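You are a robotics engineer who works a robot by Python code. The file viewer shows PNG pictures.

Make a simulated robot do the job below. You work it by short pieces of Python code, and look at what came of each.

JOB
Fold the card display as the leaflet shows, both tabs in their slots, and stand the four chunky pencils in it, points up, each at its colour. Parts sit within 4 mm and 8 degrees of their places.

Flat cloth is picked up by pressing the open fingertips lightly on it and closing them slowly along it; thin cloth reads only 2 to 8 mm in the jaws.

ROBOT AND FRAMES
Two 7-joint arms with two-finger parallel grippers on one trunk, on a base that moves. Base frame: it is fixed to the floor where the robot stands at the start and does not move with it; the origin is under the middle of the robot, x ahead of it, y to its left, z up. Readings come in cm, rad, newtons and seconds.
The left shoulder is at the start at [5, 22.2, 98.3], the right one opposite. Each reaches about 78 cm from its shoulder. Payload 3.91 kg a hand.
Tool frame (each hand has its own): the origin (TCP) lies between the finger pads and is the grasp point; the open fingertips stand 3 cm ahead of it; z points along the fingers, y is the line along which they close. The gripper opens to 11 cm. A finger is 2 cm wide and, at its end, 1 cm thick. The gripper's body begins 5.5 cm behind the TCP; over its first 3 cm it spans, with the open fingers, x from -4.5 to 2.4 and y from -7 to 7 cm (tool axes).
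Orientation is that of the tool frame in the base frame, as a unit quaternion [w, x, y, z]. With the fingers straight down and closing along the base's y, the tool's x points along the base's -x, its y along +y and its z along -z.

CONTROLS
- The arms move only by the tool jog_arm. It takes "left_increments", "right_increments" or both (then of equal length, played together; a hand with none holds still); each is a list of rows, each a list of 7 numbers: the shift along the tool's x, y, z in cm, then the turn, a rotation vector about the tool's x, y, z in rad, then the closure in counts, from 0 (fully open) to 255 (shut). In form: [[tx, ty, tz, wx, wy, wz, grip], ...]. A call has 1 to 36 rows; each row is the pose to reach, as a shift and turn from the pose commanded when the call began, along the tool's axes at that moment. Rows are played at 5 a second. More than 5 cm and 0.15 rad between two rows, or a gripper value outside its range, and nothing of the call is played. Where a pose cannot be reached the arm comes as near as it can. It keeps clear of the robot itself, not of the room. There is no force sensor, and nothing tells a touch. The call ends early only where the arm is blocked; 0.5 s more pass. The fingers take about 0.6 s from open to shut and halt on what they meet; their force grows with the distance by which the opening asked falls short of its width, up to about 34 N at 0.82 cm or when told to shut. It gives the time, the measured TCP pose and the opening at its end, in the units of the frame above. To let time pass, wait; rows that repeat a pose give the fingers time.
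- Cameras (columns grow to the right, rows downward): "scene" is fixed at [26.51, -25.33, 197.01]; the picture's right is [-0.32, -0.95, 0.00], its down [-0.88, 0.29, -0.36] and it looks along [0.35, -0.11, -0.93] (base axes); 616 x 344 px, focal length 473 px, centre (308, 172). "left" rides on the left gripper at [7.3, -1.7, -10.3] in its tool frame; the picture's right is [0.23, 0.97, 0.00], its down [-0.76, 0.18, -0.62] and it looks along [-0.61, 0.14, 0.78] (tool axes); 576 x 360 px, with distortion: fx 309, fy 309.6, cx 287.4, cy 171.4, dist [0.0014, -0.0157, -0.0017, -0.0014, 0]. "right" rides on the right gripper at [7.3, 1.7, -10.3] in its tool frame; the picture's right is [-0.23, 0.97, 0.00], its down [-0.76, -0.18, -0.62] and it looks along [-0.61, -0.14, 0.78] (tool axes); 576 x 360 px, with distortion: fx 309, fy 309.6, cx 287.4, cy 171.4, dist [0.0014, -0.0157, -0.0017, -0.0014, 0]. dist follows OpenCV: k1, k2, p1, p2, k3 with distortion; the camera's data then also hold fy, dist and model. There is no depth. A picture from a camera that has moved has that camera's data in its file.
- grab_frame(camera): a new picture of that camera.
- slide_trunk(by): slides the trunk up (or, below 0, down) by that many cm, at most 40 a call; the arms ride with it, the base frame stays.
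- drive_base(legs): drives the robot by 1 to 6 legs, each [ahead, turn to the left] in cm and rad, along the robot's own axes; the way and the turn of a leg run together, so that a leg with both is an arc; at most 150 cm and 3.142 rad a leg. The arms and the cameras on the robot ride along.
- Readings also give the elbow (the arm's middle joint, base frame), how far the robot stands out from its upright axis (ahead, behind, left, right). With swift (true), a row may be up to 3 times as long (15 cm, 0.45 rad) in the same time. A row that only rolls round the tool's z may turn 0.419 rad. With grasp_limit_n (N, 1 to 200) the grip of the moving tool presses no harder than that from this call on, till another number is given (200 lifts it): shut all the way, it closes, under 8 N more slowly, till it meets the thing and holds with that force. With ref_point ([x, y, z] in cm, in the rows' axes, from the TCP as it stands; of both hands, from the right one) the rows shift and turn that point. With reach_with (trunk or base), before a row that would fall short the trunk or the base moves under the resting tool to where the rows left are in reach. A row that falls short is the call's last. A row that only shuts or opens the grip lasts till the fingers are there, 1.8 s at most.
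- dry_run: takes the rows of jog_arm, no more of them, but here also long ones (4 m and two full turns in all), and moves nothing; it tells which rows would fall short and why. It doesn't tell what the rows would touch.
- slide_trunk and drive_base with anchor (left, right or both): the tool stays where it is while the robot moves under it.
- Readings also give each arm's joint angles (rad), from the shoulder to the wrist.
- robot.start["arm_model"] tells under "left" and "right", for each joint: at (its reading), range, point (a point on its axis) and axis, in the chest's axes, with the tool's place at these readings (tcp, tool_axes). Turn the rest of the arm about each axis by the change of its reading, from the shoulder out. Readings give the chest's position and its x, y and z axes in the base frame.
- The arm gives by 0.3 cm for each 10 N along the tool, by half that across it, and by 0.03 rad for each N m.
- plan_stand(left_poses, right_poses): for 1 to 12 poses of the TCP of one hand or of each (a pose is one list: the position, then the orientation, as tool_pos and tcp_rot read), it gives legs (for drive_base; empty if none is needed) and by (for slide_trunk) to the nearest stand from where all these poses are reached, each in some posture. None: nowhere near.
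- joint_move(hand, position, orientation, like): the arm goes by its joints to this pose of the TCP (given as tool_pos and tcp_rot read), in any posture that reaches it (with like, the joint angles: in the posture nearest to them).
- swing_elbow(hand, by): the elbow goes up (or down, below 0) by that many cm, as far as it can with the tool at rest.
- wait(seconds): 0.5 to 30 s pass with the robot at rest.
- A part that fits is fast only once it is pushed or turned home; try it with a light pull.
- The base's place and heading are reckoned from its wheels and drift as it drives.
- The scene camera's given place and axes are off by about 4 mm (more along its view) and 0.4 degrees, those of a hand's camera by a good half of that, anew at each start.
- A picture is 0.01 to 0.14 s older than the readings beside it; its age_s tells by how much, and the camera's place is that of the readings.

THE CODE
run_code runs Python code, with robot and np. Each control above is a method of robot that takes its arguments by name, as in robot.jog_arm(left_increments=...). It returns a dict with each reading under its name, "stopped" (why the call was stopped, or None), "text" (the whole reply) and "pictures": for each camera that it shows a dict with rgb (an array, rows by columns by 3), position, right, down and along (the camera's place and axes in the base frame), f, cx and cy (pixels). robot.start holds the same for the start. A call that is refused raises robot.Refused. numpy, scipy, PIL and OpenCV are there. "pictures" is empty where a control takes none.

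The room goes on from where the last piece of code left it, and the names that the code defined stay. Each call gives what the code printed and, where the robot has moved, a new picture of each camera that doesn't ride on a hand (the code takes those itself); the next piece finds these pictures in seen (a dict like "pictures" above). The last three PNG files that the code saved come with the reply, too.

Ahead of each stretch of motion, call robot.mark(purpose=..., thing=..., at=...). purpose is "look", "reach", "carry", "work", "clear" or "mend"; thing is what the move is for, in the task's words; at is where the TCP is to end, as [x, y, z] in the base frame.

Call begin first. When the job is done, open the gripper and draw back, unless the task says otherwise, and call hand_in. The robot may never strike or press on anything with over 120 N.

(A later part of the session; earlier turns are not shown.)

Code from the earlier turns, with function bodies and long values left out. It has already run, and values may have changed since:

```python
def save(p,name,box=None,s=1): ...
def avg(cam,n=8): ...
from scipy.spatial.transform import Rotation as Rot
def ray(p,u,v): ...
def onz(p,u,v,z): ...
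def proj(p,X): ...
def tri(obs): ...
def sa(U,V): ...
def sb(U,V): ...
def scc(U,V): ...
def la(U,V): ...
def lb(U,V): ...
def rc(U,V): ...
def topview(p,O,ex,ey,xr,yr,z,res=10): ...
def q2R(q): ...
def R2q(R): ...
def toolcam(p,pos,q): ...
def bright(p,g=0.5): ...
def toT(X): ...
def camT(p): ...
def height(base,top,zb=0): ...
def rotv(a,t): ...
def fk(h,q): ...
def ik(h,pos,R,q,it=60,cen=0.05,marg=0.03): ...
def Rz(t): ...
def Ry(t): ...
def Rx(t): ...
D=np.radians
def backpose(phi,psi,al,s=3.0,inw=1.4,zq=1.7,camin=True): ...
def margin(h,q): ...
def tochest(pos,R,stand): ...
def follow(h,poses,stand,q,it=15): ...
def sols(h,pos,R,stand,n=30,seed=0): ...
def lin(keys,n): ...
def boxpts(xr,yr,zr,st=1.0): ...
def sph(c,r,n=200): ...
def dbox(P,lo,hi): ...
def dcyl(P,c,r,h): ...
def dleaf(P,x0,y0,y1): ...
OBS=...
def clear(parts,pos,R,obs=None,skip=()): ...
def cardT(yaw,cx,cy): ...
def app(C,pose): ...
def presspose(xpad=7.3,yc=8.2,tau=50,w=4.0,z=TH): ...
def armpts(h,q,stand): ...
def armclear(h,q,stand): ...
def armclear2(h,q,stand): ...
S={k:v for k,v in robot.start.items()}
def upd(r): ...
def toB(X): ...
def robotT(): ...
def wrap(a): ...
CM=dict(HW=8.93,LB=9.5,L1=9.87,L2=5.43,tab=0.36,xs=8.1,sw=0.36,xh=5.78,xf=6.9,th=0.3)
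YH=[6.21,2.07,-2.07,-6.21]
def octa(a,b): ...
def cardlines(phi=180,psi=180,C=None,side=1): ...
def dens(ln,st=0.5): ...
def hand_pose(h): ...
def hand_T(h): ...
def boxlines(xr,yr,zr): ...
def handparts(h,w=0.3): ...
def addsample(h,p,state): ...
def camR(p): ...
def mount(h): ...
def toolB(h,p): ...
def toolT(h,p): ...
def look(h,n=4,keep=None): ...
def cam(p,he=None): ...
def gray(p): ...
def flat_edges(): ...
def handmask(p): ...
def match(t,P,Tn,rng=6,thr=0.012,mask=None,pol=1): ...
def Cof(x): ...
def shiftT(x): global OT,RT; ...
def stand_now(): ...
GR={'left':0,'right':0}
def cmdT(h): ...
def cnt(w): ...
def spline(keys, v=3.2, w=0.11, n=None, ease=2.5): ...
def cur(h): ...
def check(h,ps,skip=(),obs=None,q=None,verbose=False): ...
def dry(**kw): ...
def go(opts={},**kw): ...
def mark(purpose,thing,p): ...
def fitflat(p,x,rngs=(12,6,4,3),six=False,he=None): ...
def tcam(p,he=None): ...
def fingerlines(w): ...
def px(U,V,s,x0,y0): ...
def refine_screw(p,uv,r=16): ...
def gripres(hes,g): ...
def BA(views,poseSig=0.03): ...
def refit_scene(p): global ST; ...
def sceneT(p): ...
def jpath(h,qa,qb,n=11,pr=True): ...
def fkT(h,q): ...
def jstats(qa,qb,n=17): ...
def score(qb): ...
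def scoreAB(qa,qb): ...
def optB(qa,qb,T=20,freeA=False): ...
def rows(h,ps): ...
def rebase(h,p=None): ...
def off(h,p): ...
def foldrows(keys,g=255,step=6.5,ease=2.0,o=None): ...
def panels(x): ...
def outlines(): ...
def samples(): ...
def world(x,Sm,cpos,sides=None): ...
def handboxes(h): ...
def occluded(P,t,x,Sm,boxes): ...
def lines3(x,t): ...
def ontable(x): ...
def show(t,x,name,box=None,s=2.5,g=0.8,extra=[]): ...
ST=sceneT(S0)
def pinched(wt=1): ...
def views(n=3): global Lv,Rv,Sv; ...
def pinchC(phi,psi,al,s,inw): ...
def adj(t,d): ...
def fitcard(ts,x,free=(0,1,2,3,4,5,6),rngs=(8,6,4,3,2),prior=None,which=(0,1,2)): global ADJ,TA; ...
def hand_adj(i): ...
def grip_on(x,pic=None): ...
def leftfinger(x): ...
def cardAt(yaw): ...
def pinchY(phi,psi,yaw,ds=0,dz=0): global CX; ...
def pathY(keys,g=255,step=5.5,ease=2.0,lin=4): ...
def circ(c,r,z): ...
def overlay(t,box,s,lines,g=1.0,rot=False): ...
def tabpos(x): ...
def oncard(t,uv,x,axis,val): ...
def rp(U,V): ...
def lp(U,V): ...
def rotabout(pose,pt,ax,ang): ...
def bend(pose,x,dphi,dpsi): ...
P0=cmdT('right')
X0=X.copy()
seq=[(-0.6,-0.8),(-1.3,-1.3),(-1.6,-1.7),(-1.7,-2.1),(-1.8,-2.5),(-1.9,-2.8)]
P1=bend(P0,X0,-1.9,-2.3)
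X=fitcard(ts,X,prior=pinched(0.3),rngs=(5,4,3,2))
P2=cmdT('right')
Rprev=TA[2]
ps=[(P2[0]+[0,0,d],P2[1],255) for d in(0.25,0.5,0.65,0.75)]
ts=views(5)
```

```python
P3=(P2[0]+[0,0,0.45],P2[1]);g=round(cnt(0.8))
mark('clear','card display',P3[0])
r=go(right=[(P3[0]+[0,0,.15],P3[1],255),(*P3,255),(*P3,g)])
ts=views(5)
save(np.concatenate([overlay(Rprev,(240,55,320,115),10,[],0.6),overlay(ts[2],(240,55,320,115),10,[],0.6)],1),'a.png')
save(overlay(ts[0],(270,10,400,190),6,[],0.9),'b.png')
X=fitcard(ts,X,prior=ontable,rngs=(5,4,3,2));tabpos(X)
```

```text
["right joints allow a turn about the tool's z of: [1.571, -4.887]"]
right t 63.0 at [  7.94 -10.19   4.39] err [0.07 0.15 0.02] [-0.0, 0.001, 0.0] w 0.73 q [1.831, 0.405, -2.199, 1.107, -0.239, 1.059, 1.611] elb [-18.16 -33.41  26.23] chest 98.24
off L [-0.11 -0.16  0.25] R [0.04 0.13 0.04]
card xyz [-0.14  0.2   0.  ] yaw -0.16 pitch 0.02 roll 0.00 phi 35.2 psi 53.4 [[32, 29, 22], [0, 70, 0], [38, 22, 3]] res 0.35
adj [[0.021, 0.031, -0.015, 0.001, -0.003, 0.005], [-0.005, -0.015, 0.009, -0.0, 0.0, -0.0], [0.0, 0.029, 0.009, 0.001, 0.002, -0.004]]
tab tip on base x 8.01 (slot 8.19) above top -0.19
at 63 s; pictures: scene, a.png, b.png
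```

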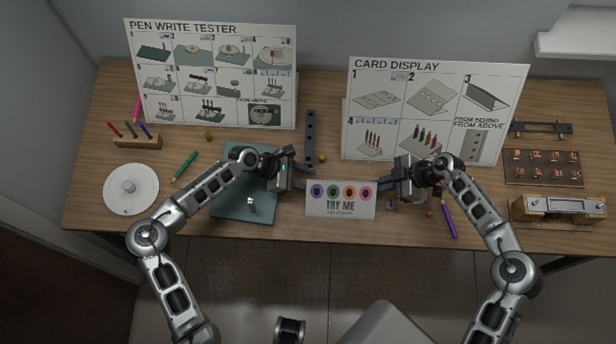

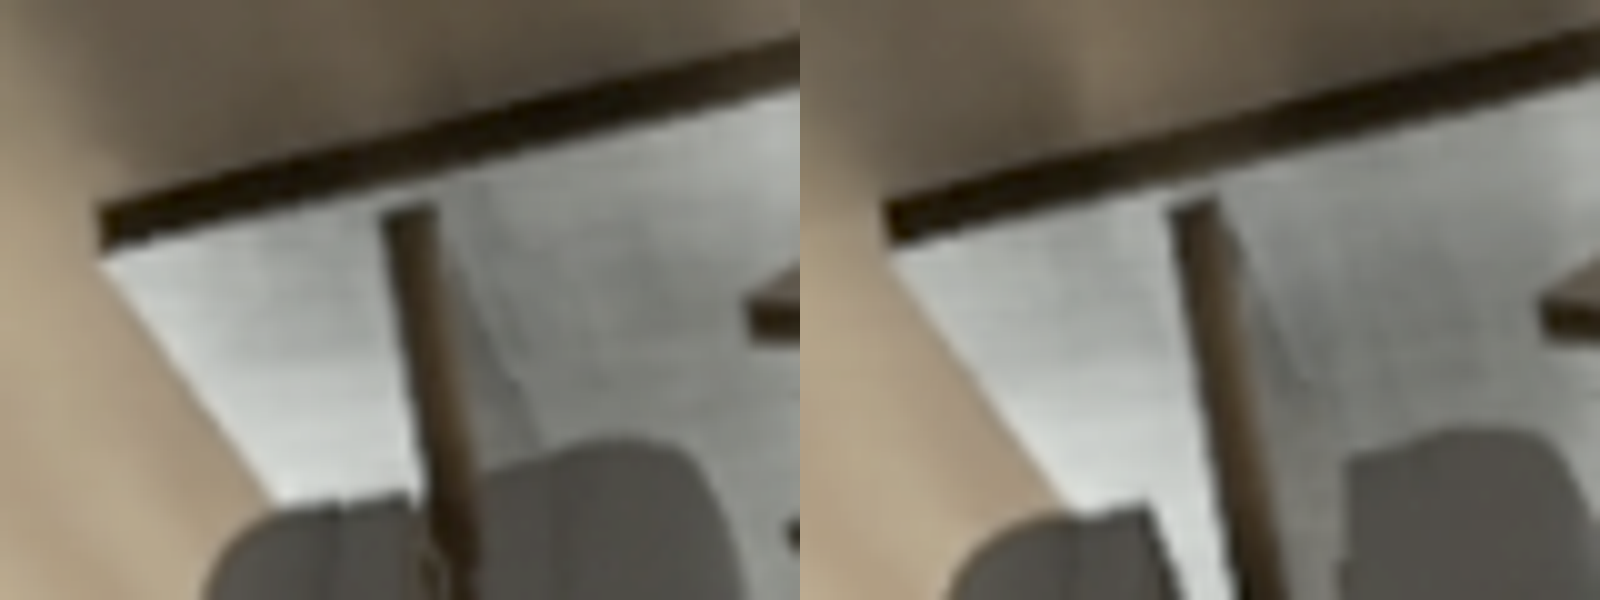

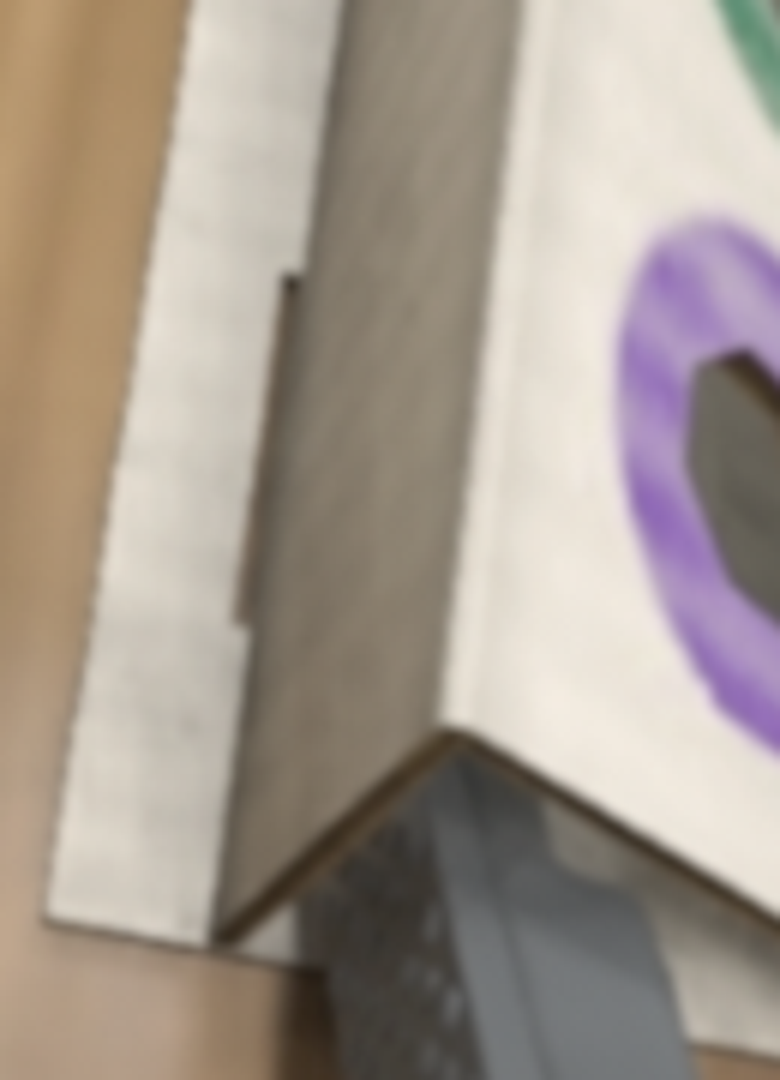

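```python
CM['dx']=0.0;CM['dz']=0.0
def panels(x):
    c=CM;R0=Rz(x[3])@Ry(x[4])@Rx(x[7] if len(x)>7 else 0);o=np.array(x[:3])+[0,0,c['th']/2];out=[]
    def fr(o,ang,ns):
        u=R0@np.array([np.cos(D(ang)),0,np.sin(D(ang))]);y=R0[:,1];return o,u,y,np.cross(u,y)*ns
    out.append(fr(o,0,1));o2=o+R0@np.array([c['dx'],0,c['dz']]);out.append(fr(o2,x[5],-1));out.append(fr(o2+c['L1']*out[1][1],x[5]-(180-x[6]),-1));return out
for dx in(0,0.08,0.16):
    CM['dx']=dx;Xd=fitcard(ts,X,prior=ontable,rngs=(3,2,2));tabpos(Xd)
CM['dx']=0.1;X=fitcard(ts,X,prior=ontable,rngs=(3,2,2))
show(TA[0],X,'a.png',(260,0,480,210),5);show(TA[2],X,'b.png',(240,10,480,180),6)
PEN={}
for n,a,b in [('purple',scc(362,481),scc(429,665)),('orange',scc(506,403),scc(588,575)),('green',sb(484,738),sb(588,606)),('pink',sb(336,502),sb(358,378))]:
    A=onz(ST,*a,0.68);B=onz(ST,*b,0.68);u=(A-B)/np.linalg.norm(A-B);print(n,A,B,np.linalg.norm(A-B));PEN[n]=(A-11.25*u,u)
for n,b in [('cardleaf R',(496,166)),('cardleaf L',(342,158.5)),('penleaf L',sb(385,490)),('penleaf R',sb(979,519))]: print(n,onz(ST,*b,0.2))
for n,b,t in [('red pen',sb(285,544),sb(231,489)),('green pen',sb(342,547),sb(303,486)),('blue pen',sb(402,550),sb(360,495))]: print(n,height(b,t,4))
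print('peg',height(scc(308,564),scc(315,554)),'brass',height(scc(351,382),scc(362,364)),'press',onz(ST,*scc(664,492),0.5),onz(ST,*scc(680,617),0.5),onz(ST,*scc(735,468),8),onz(ST,*scc(657,424),1))
```

```text
card xyz [-0.14  0.21  0.01] yaw -0.15 pitch 0.07 roll 0.00 phi 35.3 psi 53.5 [[32, 30, 22], [0, 70, 0], [37, 22, 4]] res 0.35
adj [[0.02, 0.032, 0.003, 0.002, -0.003, 0.005], [-0.003, -0.014, 0.009, -0.0, 0.0, -0.0], [-0.007, 0.025, 0.013, 0.001, 0.002, -0.004]]
tab tip on base x 8.02 (slot 8.19) above top -0.18
card xyz [-0.19  0.2  -0.03] yaw -0.10 pitch -0.19 roll 0.00 phi 35.5 psi 53.8 [[31, 30, 9], [0, 70, 0], [39, 23, 4]] res 0.28
adj [[0.013, -0.015, -0.053, 0.003, -0.001, 0.002], [-0.007, -0.014, 0.008, -0.0, 0.0, -0.0], [0.013, 0.07, -0.004, 0.0, -0.0, -0.002]]
tab tip on base x 8.13 (slot 8.19) above top -0.15
card xyz [-0.25  0.17 -0.02] yaw 0.07 pitch -0.12 roll 0.00 phi 35.9 psi 53.7 [[30, 25, 8], [0, 70, 0], [41, 23, 1]] res 0.33
adj [[-0.003, -0.022, -0.031, 0.002, 0.001, -0.0], [0.005, -0.026, 0.013, -0.0, -0.0, -0.0], [-0.017, 0.125, -0.045, 0.002, -0.002, -0.001]]
tab tip on base x 8.21 (slot 8.19) above top -0.10
card xyz [-0.21  0.2  -0.02] yaw -0.08 pitch -0.15 roll 0.00 phi 35.6 psi 53.4 [[31, 30, 10], [0, 70, 0], [39, 23, 4]] res 0.30
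adj [[0.005, -0.023, -0.052, 0.003, -0.001, 0.002], [-0.002, -0.015, 0.01, -0.0, -0.0, -0.0], [0.003, 0.084, -0.011, 0.001, -0.0, -0.002]]
purple [  6.65 -26.1    0.68] [ -4.17 -29.28   0.68] 11.283102071817641
orange [ 11.93 -34.91   0.68] [  1.54 -38.77   0.68] 11.085718548602108
green [ 6.87 45.29  0.68] [16.72 39.63  0.68] 11.35797819832544
pink [23.81 58.26  0.68] [33.74 58.46  0.68] 9.938211204868505
cardleaf R [ 16.35 -41.78   0.2 ]
cardleaf L [16.65 -0.03  0.2 ]
penleaf L [25.14 55.19  0.2 ]
penleaf R [24.78 13.34  0.2 ]
red pen (array([18.9 , 59.68,  4.  ]), array([18.65, 59.92, 12.47]))
green pen (array([18.85, 55.81,  4.  ]), array([19.14, 55.49, 12.33]))
blue pen (array([18.81, 51.74,  4.  ]), array([18.73, 51.83, 12.2 ]))
peg (array([  1.67, -22.88,   0.  ]), array([  1.71, -22.83,   1.9 ])) brass (array([ 13.12, -25.98,   0.  ]), array([ 13.17, -25.91,   2.81])) press [  6.84 -43.76   0.5 ] [ -0.67 -43.86   0.5 ] [  5.83 -44.6    8.  ] [ 10.88 -43.58   1.  ]
at 63 s; pictures: a.png, b.png
```

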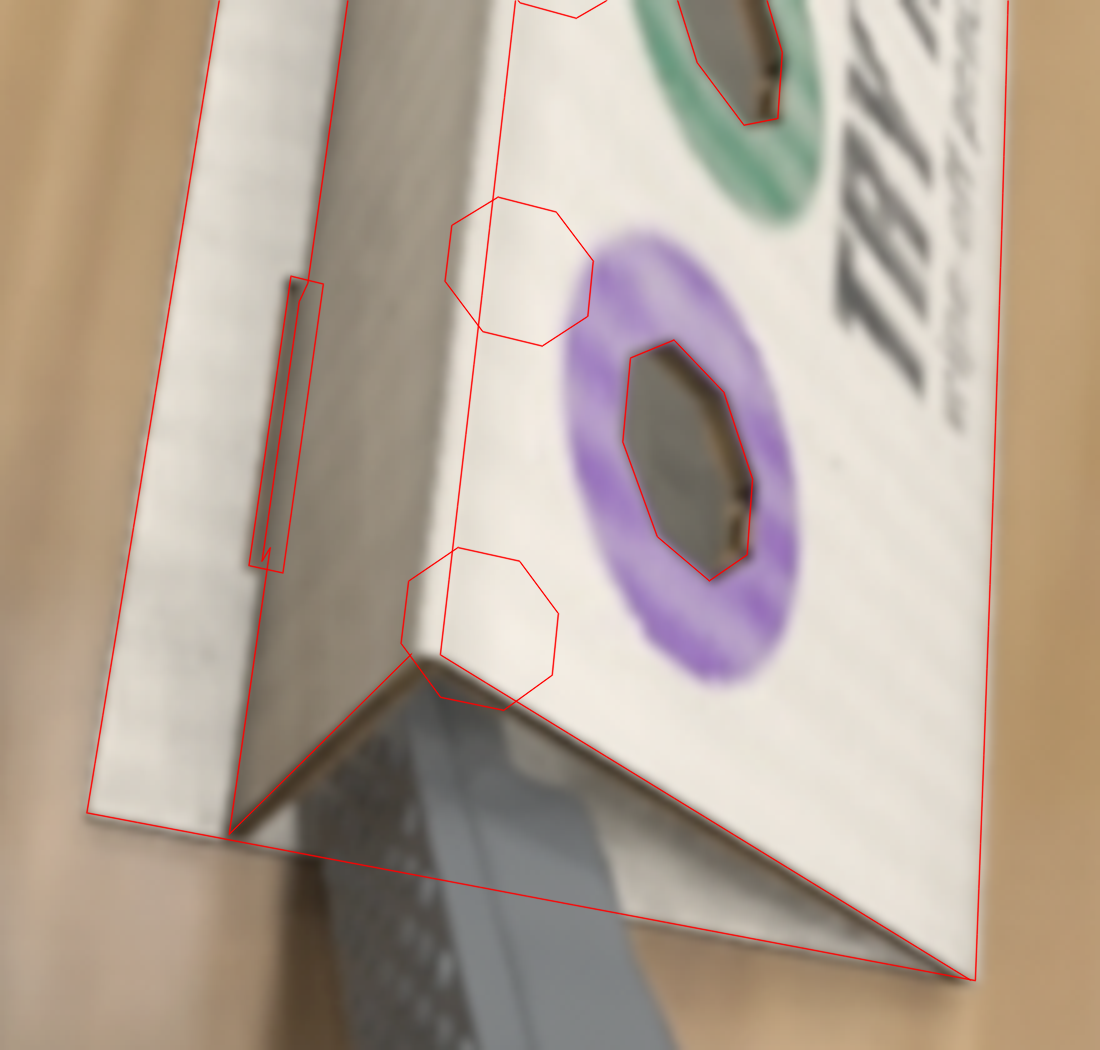

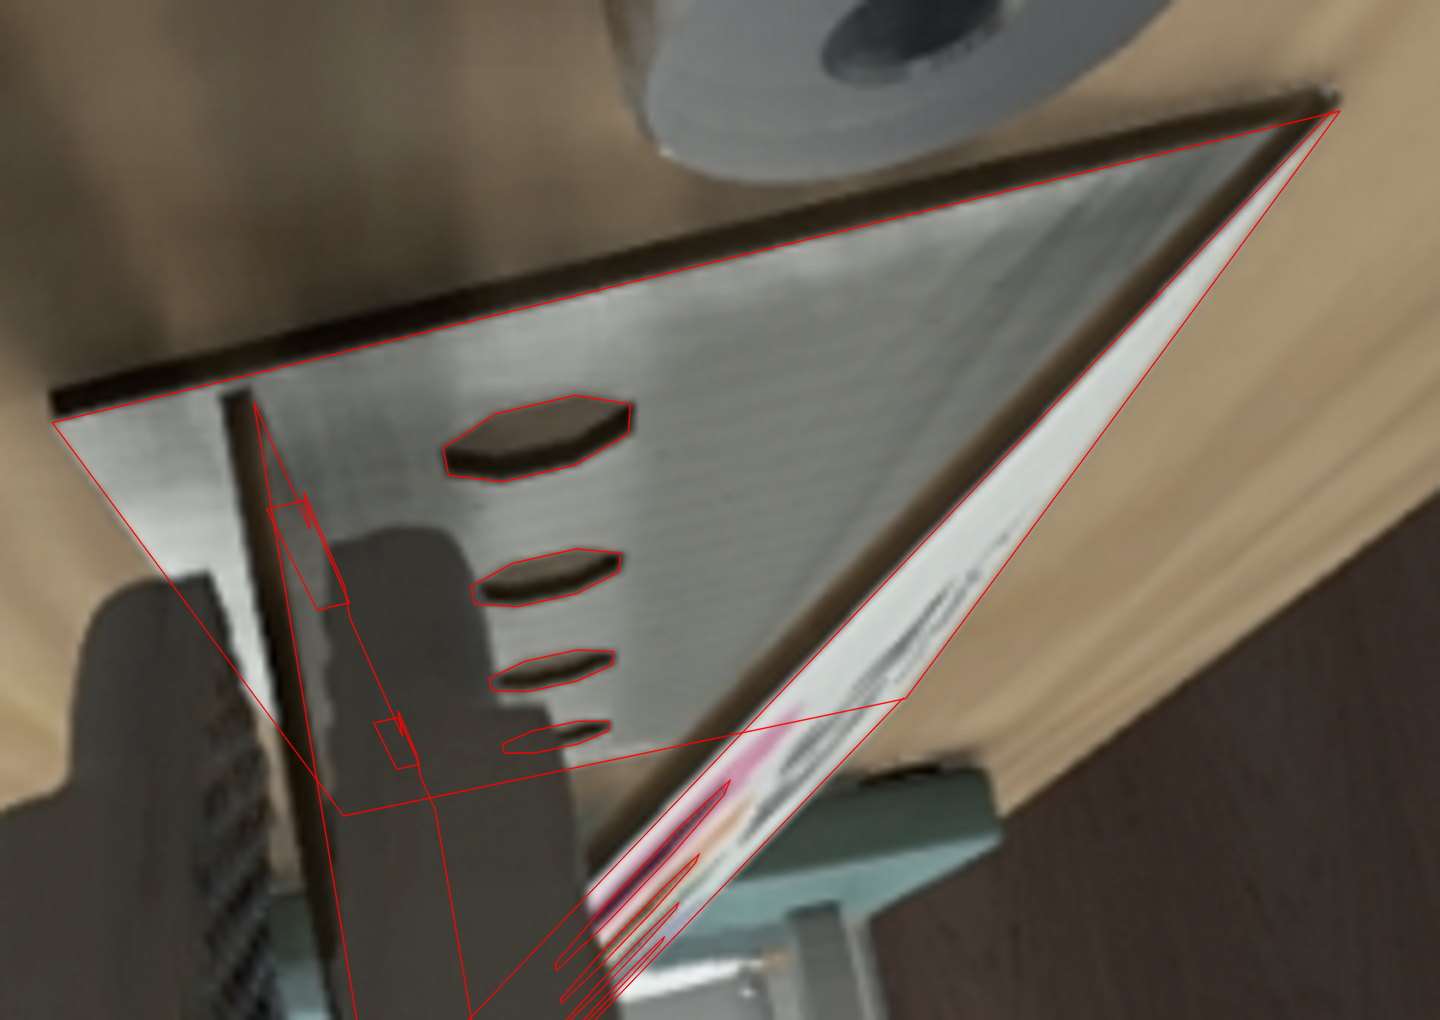

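```python
CM['dx']=0.09;XD=X.copy()
OBS.update({'peg':lambda P:dcyl(P,(1.69,-22.85),0.7,1.9),'brassR':lambda P:dcyl(P,(13.15,-25.95),0.9,2.8),'leafR':lambda P:dleaf(P,16.35,-42,0.4),'leafL':lambda P:dleaf(P,24.8,13.1,55.3),
'press':lambda P:dbox(P,(-1,-67,0),(7,-43.7,9)),'stand':lambda P:dbox(P,(17,49.6,0),(20.7,62,4.2)),'pens':lambda P:np.minimum.reduce([dcyl(P,(18.85,y),0.5,12.5) for y in(51.8,55.7,59.8)]),
'wheel':lambda P:np.minimum(dcyl(P,(5,55.4),7.5,1.3),dcyl(P,(5,55.4),1.5,3.8)),'tube':lambda P:dcyl(P,(12.55,-17),1.25,5.7),'disc':lambda P:dcyl(P,(6.8,-20),2.6,1.0),'ring':lambda P:dcyl(P,(3.5,-13),1.6,1.4)})
def ddisp(P):
    Q=(P-XD[:3])@Rz(XD[3]);d=dbox(Q,(0,-9,0),(8.35,9,6));return np.maximum(d,-Q[:,0]*np.sin(D(35.4))+(Q[:,2]-.15)*np.cos(D(35.4)))
OBS['display']=ddisp
Z=np.array([0,0,1.]);RP=0.68
def pickpose(B,u,g,beta,sgn=1,gap=0.12):
    b=D(beta);zt=-(u*np.sin(b)+Z*np.cos(b));xt=sgn*(u*np.cos(b)-Z*np.sin(b));R=np.stack([xt,np.cross(zt,xt),zt],1)
    d=(RP-gap-0.97*abs(np.sin(b)))/np.cos(b);return B+g*u+zt*(d-3),R
def inhand(pose,B,u): return pose[1].T@(B-pose[0]),pose[1].T@u
def placepose(H,ih,az=0):
    e,ut=ih;f=np.array([0,0,1.]);f=f-ut*(f@ut);f/=np.linalg.norm(f);F=np.array([np.cos(D(az)),np.sin(D(az)),0])
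    R=np.stack([F,np.cross(Z,F),Z],1)@np.stack([f,np.cross(ut,f),ut],1).T;return np.array(H)-R@e,R
def hole(i,z,x=None):
    x=XD if x is None else x;p=x[:3]+Rz(x[3])@np.array([5.82,YH[i],0]);p[2]=z;return p
sd=stand_now()
def tryseq(h,poses,q=None):
    q=np.array(S[h+'_joint angles']) if q is None else q;prev=cmdT(h)
    for n,(p,R) in poses:
        ps=spline([(*prev,0),(p,R,0)],v=4,w=0.15);o=follow(h,[a[:2] for a in ps],sd,q,it=10);q=o[-1][0];prev=(p,R)
        print(' ',n,p,q,'err %.2f'%max(a[1] for a in o),'marg %.2f'%min(margin(h,a[0]).min() for a in o),'elb',armpts(h,q,sd)[3],armclear2(h,q,sd),clear(handparts(h,3),p,R,skip=('fing',)))
for beta in(10,20):
    pk=pickpose(*PEN['purple'],7.6,beta);ih=inhand(pk,*PEN['purple']);pk2=pickpose(*PEN['orange'],7.6,10);print('beta',beta)
    for az in(0,25):tryseq('right',[('purple',pk),('place',placepose(hole(0,0),ih,az)),('orange',pk2),('place',placepose(hole(2,0),inhand(pk2,*PEN['orange']),az))])
pk=pickpose(*PEN['green'],7.6,20);ih=inhand(pk,*PEN['green']);print('green')
for az in(0,-25,-45):tryseq('left',[('green',pk),('mid',placepose([0,25,12],ih,-80)),('place',placepose(hole(1,0),ih,az))])
```

```text
beta 10
  purple [  3.59 -27.     3.24] [ 1.87  0.52 -2.07  1.19 -1.17  1.53  0.13] err 0.00 marg 0.38 elb [-19.84 -35.99  27.23] (np.float64(18.8), 'tube', 27) (6.6, 'cam', 'leafR')
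  place [3.06 6.47 8.05] [ 1.81 -0.11 -2.06  1.82 -2.79  1.59  2.14] err 0.00 marg 0.07 elb [-14.39 -18.16  26.34] (np.float64(14.5), 'table', 27) (4.6, 'body', 'table')
  orange [  8.93 -36.03   3.24] [ 1.72  0.35 -2.08  0.5  -1.17  1.65 -0.4 ] err 0.00 marg 0.09 elb [-16.63 -31.74  23.47] (np.float64(14.7), 'leafR', 27) (2.1, 'cam', 'leafR')
  place [ 3.05 -1.9   8.05] [ 1.97  0.06 -2.25  2.04 -2.83  1.51  2.31] err 0.00 marg 0.03 elb [-15.91 -23.4   30.61] (np.float64(14.5), 'table', 27) (4.6, 'body', 'table')
  purple [  3.59 -27.     3.24] [ 1.87  0.52 -2.07  1.19 -1.17  1.53  0.13] err 0.00 marg 0.38 elb [-19.84 -35.99  27.23] (np.float64(18.8), 'tube', 27) (6.6, 'cam', 'leafR')
  place [3.3  5.39 8.05] [ 2.37 -0.37 -2.54  1.96 -2.83  1.05  2.82] err 5.68 marg 0.03 elb [-21.83 -10.32  38.53] (np.float64(14.7), 'table', 27) (4.2, 'body', 'display')
  orange [  8.93 -36.03   3.24] [ 1.72  0.35 -2.06  0.5  -1.18  1.65 -0.4 ] err 0.91 marg 0.03 elb [-16.63 -31.77  23.41] (np.float64(14.7), 'leafR', 27) (2.1, 'cam', 'leafR')
  place [ 3.29 -2.99  8.05] [ 0.15 -0.37 -0.21  2.1  -2.83  1.05 -0.54] err 1.55 marg 0.03 elb [-36.08  -9.07  -6.82] (np.float64(12.6), 'table', 26) (4.2, 'body', 'display')
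beta 20
  purple [  4.06 -26.86   3.27] [ 1.82  0.37 -2.11  0.93 -1.1   1.72  0.03] err 0.00 marg 0.18 elb [-17.25 -32.1   26.08] (np.float64(15.8), 'leafR', 27) (4.0, 'cam', 'leafR')
  place [3.03 6.47 8.54] [ 1.94 -0.11 -2.04  1.83 -2.54  1.43  2.12] err 0.00 marg 0.30 elb [-15.41 -18.21  29.99] (np.float64(17.1), 'table', 27) (6.2, 'body', 'table')
  orange [  8.93 -36.03   3.24] [ 1.71  0.36 -2.05  0.5  -1.2   1.65 -0.4 ] err 0.00 marg 0.33 elb [-16.64 -31.8   23.34] (np.float64(14.7), 'leafR', 27) (2.1, 'cam', 'leafR')
  place [ 3.05 -1.9   8.05] [ 1.97  0.06 -2.25  2.04 -2.83  1.51  2.31] err 0.00 marg 0.03 elb [-15.91 -23.4   30.61] (np.float64(14.5), 'table', 27) (4.6, 'body', 'table')
  purple [  4.06 -26.86   3.27] [ 1.82  0.37 -2.11  0.93 -1.1   1.72  0.03] err 0.00 marg 0.18 elb [-17.25 -32.1   26.08] (np.float64(15.8), 'leafR', 27) (4.0, 'cam', 'leafR')
  place [3.27 5.38 8.54] [ 1.96  0.18 -2.11  1.97 -2.83  0.96  2.  ] err 0.48 marg 0.03 elb [-16.55 -26.62  30.55] (np.float64(16.8), 'table', 27) (5.8, 'body', 'display')
  orange [  8.93 -36.03   3.24] [ 1.74  0.34 -2.15  0.5  -1.11  1.63 -0.41] err 0.08 marg 0.03 elb [-16.59 -31.57  23.78] (np.float64(14.7), 'leafR', 27) (2.1, 'cam', 'leafR')
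  place [ 3.29 -2.99  8.05] [ 0.15 -0.37 -0.21  2.1  -2.83  1.05 -0.54] err 1.56 marg 0.03 elb [-36.08  -9.07  -6.82] (np.float64(12.6), 'table', 26) (4.2, 'body', 'display')
green
  green [ 9.21 43.94  3.27] [ 1.58  1.34 -1.56  1.43  1.67 -1.26 -0.31] err 0.00 marg 0.46 elb [-24.93  51.72  20.32] (np.float64(17.7), 'pens', 27) (5.5, 'body', 'wheel')
  mid [-0.45 27.55 20.54] [ 1.61  1.53 -1.39  1.77  2.68 -1.15  2.  ] err 0.00 marg 0.18 elb [-30.39  53.65  20.67] (np.float64(25.6), 'table', 22) (13.1, 'body', 'post')
  place [3.03 2.29 8.54] [ 0.51  0.02 -0.78  2.11  2.58  1.63  0.7 ] err 6.76 marg 0.03 elb [-22.02  21.67  -5.11] (np.float64(12.7), 'table', 19) (6.2, 'body', 'table')
  green [ 9.21 43.94  3.27] [ 1.58  1.34 -1.56  1.43  1.67 -1.26 -0.31] err 0.00 marg 0.46 elb [-24.93  51.72  20.32] (np.float64(17.7), 'pens', 27) (5.5, 'body', 'wheel')
  mid [-0.45 27.55 20.54] [ 1.61  1.53 -1.39  1.77  2.68 -1.15  2.  ] err 0.00 marg 0.18 elb [-30.39  53.65  20.67] (np.float64(25.6), 'table', 22) (13.1, 'body', 'post')
  place [3.27 3.38 8.54] [ 2.08  0.54 -2.54  2.25  2.83  1.06  2.42] err 1.86 marg 0.03 elb [-12.25  35.77  31.42] (np.float64(12.0), 'table', 27) (5.9, 'body', 'display')
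  green [ 9.21 43.94  3.27] [ 1.58  1.34 -1.56  1.43  1.67 -1.26 -0.31] err 0.00 marg 0.46 elb [-24.93  51.72  20.32] (np.float64(17.7), 'pens', 27) (5.5, 'body', 'wheel')
  mid [-0.45 27.55 20.54] [ 1.61  1.53 -1.39  1.77  2.68 -1.15  2.  ] err 0.00 marg 0.18 elb [-30.39  53.65  20.67] (np.float64(25.6), 'table', 22) (13.1, 'body', 'post')
  place [3.78 4.12 8.54] [ 2.2   0.62 -2.54  2.19  2.83  0.63  2.35] err 0.10 marg 0.03 elb [-14.52  38.17  33.49] (np.float64(10.2), 'post', 27) (4.3, 'body', 'display')
at 63 s; pictures: none, as the robot has not moved
```

```python
def selfmotion(h,pose,q,n=14,step=0.15):
    # walk along the elbow's circle both ways from q
    out=[q]
    for sg in(1,-1):
        c=q.copy();prev=None
        for i in range(n):
            p,R,P,A=fk(h,c);J=np.r_[np.cross(A,p-P).T/20,A.T];v=np.linalg.svd(J)[2][-1]
            v=v*(sg*np.sign(v[2]) if prev is None else np.sign(v@prev));prev=v
            c2,ep,er=ik(h,*tochest(*pose,sd),c+step*2*v,it=6,cen=0)
            if ep>0.05 or np.linalg.norm(c2-c)<0.1:break
            c=c2;out.append(c) if sg>0 else out.insert(0,c)
    return out
def listsol(h,pose):
    for q in sorted(sols(h,*pose,sd,16),key=lambda q:q[0]): print('   ',q,'marg %.2f'%margin(h,q).min(),armpts(h,q,sd)[3],armclear2(h,q,sd)[0])
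pkG=pickpose(*PEN['green'],7.6,30);ihG=inhand(pkG,*PEN['green'])
print('green pick');listsol('left',pkG)
for az in(0,-30,-60):print('green place',az);listsol('left',placepose(hole(1,3),ihG,az))
pkP=pickpose(*PEN['purple'],7.6,22);ihP=inhand(pkP,*PEN['purple'])
for az in(0,):print('purple place',az);listsol('right',placepose(hole(0,3),ihP,az))
pkO=pickpose(*PEN['orange'],7.6,10);ihO=inhand(pkO,*PEN['orange'])
for az in(-15,0,75):print('orange place',az);listsol('right',placepose(hole(2,3),ihO,az))
```

```text
green pick
    [-0.64  2.54 -0.42  1.52 -2.62 -0.6  -1.52] marg 0.03 [-19.58  40.04  38.38] 17.1
    [-0.54  1.89  0.23  1.52 -1.02  0.79  2.65] marg 0.35 [-27.09  51.61  27.67] 17.1
    [-0.52  1.92  0.18  1.52  2.17 -0.76 -0.51] marg 0.63 [-26.88  51.3   28.44] 17.1
    [ 0.46  1.02  0.05  1.52 -1.93  1.58  2.74] marg 0.27 [-25.57  48.78   7.28] 14.7
    [ 0.63  1.34 -0.46  1.52  1.54 -1.25 -0.34] marg 0.76 [-27.77  52.41  15.04] 17.1
    [ 2.02  0.08  2.1   1.52 -1.56 -1.24 -1.96] marg 0.47 [-10.21  25.17  32.07] 17.1
    [2.15 0.17 2.25 1.52 1.41 1.07 1.2 ] marg 0.31 [-11.91  27.9   35.06] 17.1
green place 0
    [ 0.51 -0.33 -0.53  2.08  2.5   1.74  0.31] marg 0.07 [-24.05  12.27  -3.33] 14.7
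    [ 0.74 -0.01 -0.73  2.08 -0.32 -1.92 -2.46] marg 0.08 [-16.79  20.26  -0.77] 9.9
    [ 1.69  0.4  -1.64  2.08 -2.51  1.74  1.75] marg 0.27 [-8.52 30.7  23.41] 14.9
green place -30
    [-0.98  2.51  0.98  2.22 -2.53  0.88  1.72] marg 0.06 [-14.23  37.99  33.17] 17.4
    [-0.93  2.54  0.92  2.22  0.6  -0.85 -1.37] marg 0.03 [-14.6   37.36  34.4 ] 17.5
    [ 0.91  0.52 -0.8   2.22 -2.66  1.48  0.75] marg 0.20 [-14.09  35.27   5.1 ] 9.0
    [ 0.92  0.53 -0.8   2.22  0.48 -1.48 -2.39] marg 0.30 [-14.05  35.35   5.21] 9.0
    [ 1.87  0.74 -1.84  2.22 -2.5   1.03  1.47] marg 0.30 [-12.86  40.14  26.58] 16.1
green place -60
    [-0.78  2.47  0.61  2.03  2.52  0.04  2.65] marg 0.09 [-17.33  39.65  36.2 ] 11.3
    [-0.75  2.51  0.57  2.03 -1.05 -0.07 -0.04] marg 0.06 [-17.49  38.93  37.04] 11.3
    [ 0.67  0.32 -0.27  2.03 -2.18  1.48 -0.14] marg 0.48 [-17.35  30.94  -0.86] 8.1
    [ 1.07  0.83 -0.91  2.03 -1.91  0.92  0.16] marg 0.48 [-15.72  42.88  11.1 ] 10.1
    [ 1.29  0.91 -1.18  2.03  1.28 -0.76 -2.91] marg 0.09 [-15.63  44.35  15.38] 10.7
    [ 1.72  0.95 -1.7   2.03 -1.8   0.5   0.35] marg 0.48 [-15.83  44.97  22.73] 11.3
purple place 0
    [ 0.57 -0.36 -0.83  1.83  2.58  1.53  0.57] marg 0.04 [-26.13  -9.81  -2.09] 16.0
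    [ 0.88 -0.14 -1.06  1.83 -0.26 -1.68 -2.23] marg 0.26 [-19.76 -16.72   2.37] 13.2
orange place -15
    [ 0.45 -0.24 -0.82  1.91  2.25  1.41  0.7 ] marg 0.16 [-28.95 -12.64  -4.96] 15.1
    [ 0.6  -0.12 -0.94  1.91 -0.77 -1.56 -2.31] marg 0.28 [-25.45 -16.6   -3.38] 14.4
orange place 0
    [ 0.38 -0.15 -0.71  2.07  2.56  1.23  0.48] marg 0.25 [-30.69 -15.16  -6.42] 15.7
    [ 0.62  0.08 -0.92  2.07 -0.46 -1.4  -2.35] marg 0.45 [-25.47 -22.49  -3.34] 14.8
    [ 1.98  0.14 -2.15  2.07 -2.81  1.51  2.2 ] marg 0.05 [-16.46 -25.42  31.08] 16.9
orange place 75
    [ 0.68  0.06 -0.15  1.58  1.41 -1.43  2.28] marg 0.46 [-23.8  -23.54  -1.79] 8.1
    [ 0.68  0.09 -0.19  1.58 -1.7   1.4  -0.85] marg 0.49 [-23.85 -24.44  -1.63] 8.2
    [ 0.9   0.51 -0.75  1.58 -1.19  0.92 -0.92] marg 0.91 [-23.78 -35.53   4.79] 10.8
    [ 1.39  0.71 -1.5   1.58 -0.38  0.59 -1.39] marg 0.94 [-22.62 -40.17  16.  ] 12.5
    [ 1.71  0.67 -1.97  1.58  0.27  0.57 -1.87] marg 0.60 [-21.65 -39.4   22.88] 12.5
    [ 1.89  0.58 -2.25  1.58 -2.48 -0.65  1.  ] marg 0.32 [-20.95 -37.52  27.11] 12.5
at 63 s; pictures: none, as the robot has not moved
```

```python
def back(pose,d): return pose[0]-d*pose[1][:,2],pose[1]
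def up(pose,d): return pose[0]+d*Z,pose[1]
def slerp(Ra,Rb,t): return Ra@Rot.from_rotvec(t*Rot.from_matrix(Ra.T@Rb).as_rotvec()).as_matrix()
pkP=pickpose(*PEN['purple'],7.6,20);pkG=pickpose(*PEN['green'],7.6,25)
cr=cmdT('right');cl=cmdT('left');gO=round(cnt(3.0))
preP=back(pkP,4.5);preG=back(pkG,4.5)
kR=[cur('right'),(*back(cr,2.8),GR['right']),(np.array([5.5,-19.5,10.5]),slerp(cr[1],preP[1],0.35),gO),(*preP,gO)]
kL=[cur('left'),(*back(up(cl,0.3),0.3),GR['left']),(*back(up(cl,0.3),4.2),GR['left']),(np.array([11,26,13.5]),slerp(cl[1],preG[1],0.3),gO),(*preG,gO)]
psR=spline(kR,v=2.6,w=0.125);psL=spline(kL,v=2.8,w=0.125);N=max(len(psR),len(psL));psR=spline(kR,v=2.6,w=0.125,n=N);psL=spline(kL,v=2.8,w=0.125,n=N)
check('right',psR,skip=('fing',));check('left',psL,skip=('fing',),verbose=True)
for h,ps in(('right',psR),('left',psL)):
    print([(round(float(dbox(handparts(h,11*(1-g/255))['fing']@R.T+p,(-1,-8.8,0),(10,9.2,6)).min()),1),clear({'f':handparts(h,11*(1-g/255))['fing']},p,R,obs=[o for o in OBS if o!='display'])[0]) for p,R,g in ps])
    print([(round(p[0],2),np.degrees(Rot.from_matrix(R@ps[0][1].T).magnitude()).round(1)) for p,R,g in ps[:7]])
dry(left=psL,right=psR)
```

```text
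right 24 rows; hand (0.9, 'body', 'tube') @ 0 arm (np.float64(14.2), 'tube', 27) ikerr 0.01 marg 0.03 q [ 1.84  0.29 -2.08  0.77 -1.1   1.83 -0.04]
[ 9.4  10.19  3.17] (2.0, 'body', 'teal') (np.float64(8.2), 'post', 24) [ 1.55  0.82 -1.7   1.41  2.37 -0.94  1.97]
[ 9.4  11.31  4.34] (1.6, 'body', 'post') (np.float64(9.4), 'post', 25) [ 1.54  0.85 -1.64  1.41  2.34 -0.99  1.99]
[ 9.4  13.53  5.94] (0.9, 'body', 'post') (np.float64(11.4), 'post', 25) [ 1.53  0.9  -1.58  1.41  2.33 -1.06  1.99]
[ 9.56 15.69  7.59] (1.2, 'body', 'post') (np.float64(13.7), 'post', 25) [ 1.54  0.93 -1.52  1.38  2.31 -1.16  1.95]
[ 9.86 17.84  9.25] (3.3, 'body', 'post') (np.float64(16.1), 'post', 24) [ 1.55  0.93 -1.47  1.33  2.27 -1.28  1.86]
[10.19 19.8  10.69] (5.0, 'body', 'post') (np.float64(18.0), 'post', 23) [ 1.57  0.92 -1.43  1.27  2.24 -1.39  1.76]
[10.5  21.57 11.85] (6.7, 'body', 'post') (np.float64(19.6), 'post', 22) [ 1.59  0.91 -1.39  1.21  2.19 -1.49  1.64]
[10.77 23.3  12.78] (8.3, 'body', 'post') (np.float64(20.8), 'post', 21) [ 1.61  0.9  -1.37  1.16  2.15 -1.57  1.52]
[10.97 25.11 13.4 ] (10.0, 'body', 'post') (np.float64(21.9), 'post', 21) [ 1.63  0.9  -1.36  1.12  2.1  -1.63  1.39]
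[10.99 27.18 13.5 ] (11.7, 'body', 'post') (np.float64(22.6), 'pens', 26) [ 1.64  0.92 -1.35  1.1   2.06 -1.67  1.25]
[10.96 29.19 13.48] (13.4, 'body', 'post') (np.float64(22.3), 'pens', 27) [ 1.65  0.94 -1.35  1.09  2.02 -1.7   1.11]
[10.88 31.08 13.44] (14.6, 'body', 'pens') (np.float64(22.0), 'pens', 27) [ 1.66  0.96 -1.36  1.09  1.98 -1.72  0.98]
[10.77 32.85 13.34] (13.6, 'body', 'pens') (np.float64(21.9), 'pens', 27) [ 1.67  0.99 -1.36  1.09  1.94 -1.72  0.84]
[10.62 34.51 13.18] (12.3, 'body', 'pens') (np.float64(21.8), 'pens', 27) [ 1.68  1.02 -1.37  1.11  1.9  -1.72  0.72]
[10.43 36.06 12.94] (11.1, 'body', 'pens') (np.float64(21.8), 'pens', 27) [ 1.68  1.05 -1.37  1.14  1.87 -1.7   0.59]
[10.2  37.52 12.62] (10.1, 'body', 'pens') (np.float64(21.7), 'pens', 27) [ 1.68  1.09 -1.38  1.17  1.83 -1.68  0.47]
[ 9.93 38.87 12.21] (9.4, 'body', 'pens') (np.float64(21.7), 'pens', 27) [ 1.68  1.14 -1.38  1.21  1.8  -1.65  0.35]
[ 9.61 40.14 11.69] (8.8, 'body', 'pens') (np.float64(21.6), 'pens', 27) [ 1.67  1.18 -1.38  1.26  1.77 -1.62  0.23]
[ 9.24 41.32 11.05] (8.3, 'body', 'pens') (np.float64(21.6), 'pens', 27) [ 1.65  1.23 -1.38  1.31  1.75 -1.57  0.12]
[ 8.83 42.41 10.29] (8.1, 'body', 'pens') (np.float64(21.6), 'pens', 27) [ 1.63  1.28 -1.38  1.36  1.73 -1.52  0.  ]
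[ 8.35 43.42  9.38] (8.0, 'body', 'pens') (np.float64(21.6), 'pens', 27) [ 1.6   1.34 -1.38  1.42  1.71 -1.45 -0.11]
[ 7.82 44.34  8.31] (8.1, 'body', 'pens') (np.float64(21.7), 'pens', 27) [ 1.56  1.4  -1.38  1.47  1.7  -1.37 -0.23]
[ 7.47 44.85  7.58] (7.9, 'body', 'wheel') (np.float64(21.8), 'pens', 27) [ 1.53  1.43 -1.38  1.51  1.69 -1.32 -0.3 ]
[ 7.34 45.01  7.33] (7.7, 'body', 'wheel') (np.float64(21.7), 'wheel', 27) [ 1.52  1.44 -1.37  1.52  1.69 -1.31 -0.32]
left 24 rows; hand (0.9, 'body', 'post') @ 2 arm (np.float64(8.2), 'post', 24) ikerr 0.00 marg 0.29 q [ 1.52  1.44 -1.37  1.52  1.69 -1.31 -0.32]
[(-1.0, 1.8), (-0.2, 2.6), (1.3, 2.5), (2.8, 2.5), (4.0, 3.0), (4.9, 3.5), (5.6, 3.8), (6.3, 4.2), (7.0, 4.5), (7.6, 4.7), (8.3, 4.9), (9.0, 5.2), (9.7, 5.4), (10.4, 5.4), (11.1, 5.6), (11.8, 5.7), (12.4, 5.8), (13.1, 5.6), (13.5, 5.3), (13.8, 4.9), (13.9, 4.3), (14.1, 3.8), (14.2, 3.5), (14.2, 3.4)]
[(np.float64(7.89), np.float64(0.0)), (np.float64(7.9), np.float64(0.0)), (np.float64(7.87), np.float64(0.4)), (np.float64(7.5), np.float64(4.8)), (np.float64(7.05), np.float64(10.3)), (np.float64(6.63), np.float64(15.8)), (np.float64(6.25), np.float64(21.4))]
[(-2.0, 0.5), (-0.8, 1.1), (1.4, 2.0), (3.7, 3.6), (6.1, 4.9), (8.4, 5.6), (10.4, 5.5), (12.2, 5.2), (14.0, 5.5), (15.7, 6.0), (17.5, 7.0), (19.2, 7.9), (20.8, 8.2), (22.3, 8.2), (23.8, 8.5), (25.2, 8.8), (26.6, 8.5), (27.9, 8.0), (29.0, 7.4), (30.0, 6.7), (30.9, 5.7), (31.9, 4.5), (32.4, 3.7), (32.5, 3.4)]
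[(np.float64(9.4), np.float64(0.0)), (np.float64(9.4), np.float64(0.0)), (np.float64(9.4), np.float64(0.1)), (np.float64(9.56), np.float64(3.0)), (np.float64(9.86), np.float64(9.0)), (np.float64(10.19), np.float64(15.9)), (np.float64(10.5), np.float64(22.9))]
every row is in reach
at 63 s; pictures: scene
```

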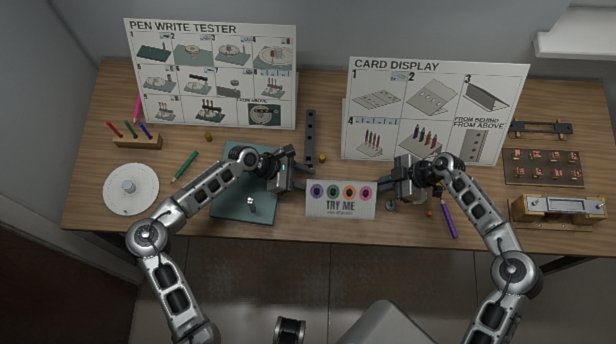

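```python
preP=up(pkP,4.0)
kR=[cur('right'),(*back(cr,2.8),GR['right']),(np.array([4.5,-19.5,9.0]),slerp(cr[1],preP[1],0.35),gO),(*preP,gO)]
cl2=up(cl,0.35)
kL=[(*cl2,GR['left']),(*back(cl2,3.4),GR['left']),(np.array([11.8,25,13]),slerp(cl[1],preG[1],0.27),gO),(*preG,gO)]
psL=[(*cl2,GR['left'])]+spline(kL,v=2.8,w=0.125);psR=spline(kR,v=2.6,w=0.125,n=len(psL))
check('right',psR,skip=('fing',));check('left',psL,skip=('fing',));dry(left=psL,right=psR)
mark('reach','purple and green pencils',preP[0])
r=go(dict(grasp_limit_n=200),left=psL,right=psR)
ts=views(4)
XD=fitcard([ts[1]],XD,free=(0,1,3),rngs=(4,3))
def penlines(B,u,r=0.68,L=11.25):
    v=np.cross(u,Z) if abs(u[2])<.9 else np.array([0,1.,0]);v/=np.linalg.norm(v)
    return [np.array([B+v*r,B+v*r+u*(L-2),B+u*L,B-v*r+u*(L-2),B-v*r,B+v*r])]
save(overlay(ts[0],None,2.5,[(l,(255,0,0)) for l in penlines(*PEN['green'])],0.8),'a.png')
save(overlay(ts[2],None,2.5,[(l,(255,0,0)) for l in penlines(*PEN['purple'])+penlines(*PEN['orange'])],0.8),'b.png')
```

```text
right 25 rows; hand (0.9, 'body', 'tube') @ 0 arm (np.float64(14.2), 'tube', 27) ikerr 0.00 marg 0.04 q [ 1.83  0.39 -1.96  0.91 -1.19  1.84  0.04]
left 25 rows; hand (1.0, 'body', 'post') @ 3 arm (np.float64(8.0), 'post', 24) ikerr 0.00 marg 0.28 q [ 1.51  1.44 -1.36  1.52  1.69 -1.31 -0.32]
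every row is in reach
["left joints allow a turn about the tool's z of: [2.618, -3.316]", "right joints allow a turn about the tool's z of: [3.142, -2.967]"]
left t 68.5 at [ 7.23 45.01  7.15] err [-0.11  0.   -0.18] [-0.001, 0.005, -0.001] w 3.13 q [1.74, 1.445, -1.632, 1.52, 1.726, -1.265, -0.325] elb [-28.17  53.06  21.3 ] chest 98.54
right t 68.5 at [  4.23 -27.02   7.28] err [ 0.17 -0.16  0.01] [-0.0, -0.001, 0.0] w 3.04 q [1.918, 0.337, -2.215, 0.904, -0.988, 1.745, -0.014] elb [-17.67 -31.08  29.25] chest 98.54
off L [-0.   -0.01 -0.33] R [ 0.06 -0.03  0.01]
card xyz [-0.19  0.21 -0.02] yaw 0.01 pitch -0.15 roll 0.00 phi 35.6 psi 53.4 [[0, 70, 0]] res 0.40
adj [[-0.0, -0.0, 0.018, -0.0, -0.0, -0.0]]
at 68 s; pictures: scene, a.png, b.png
```

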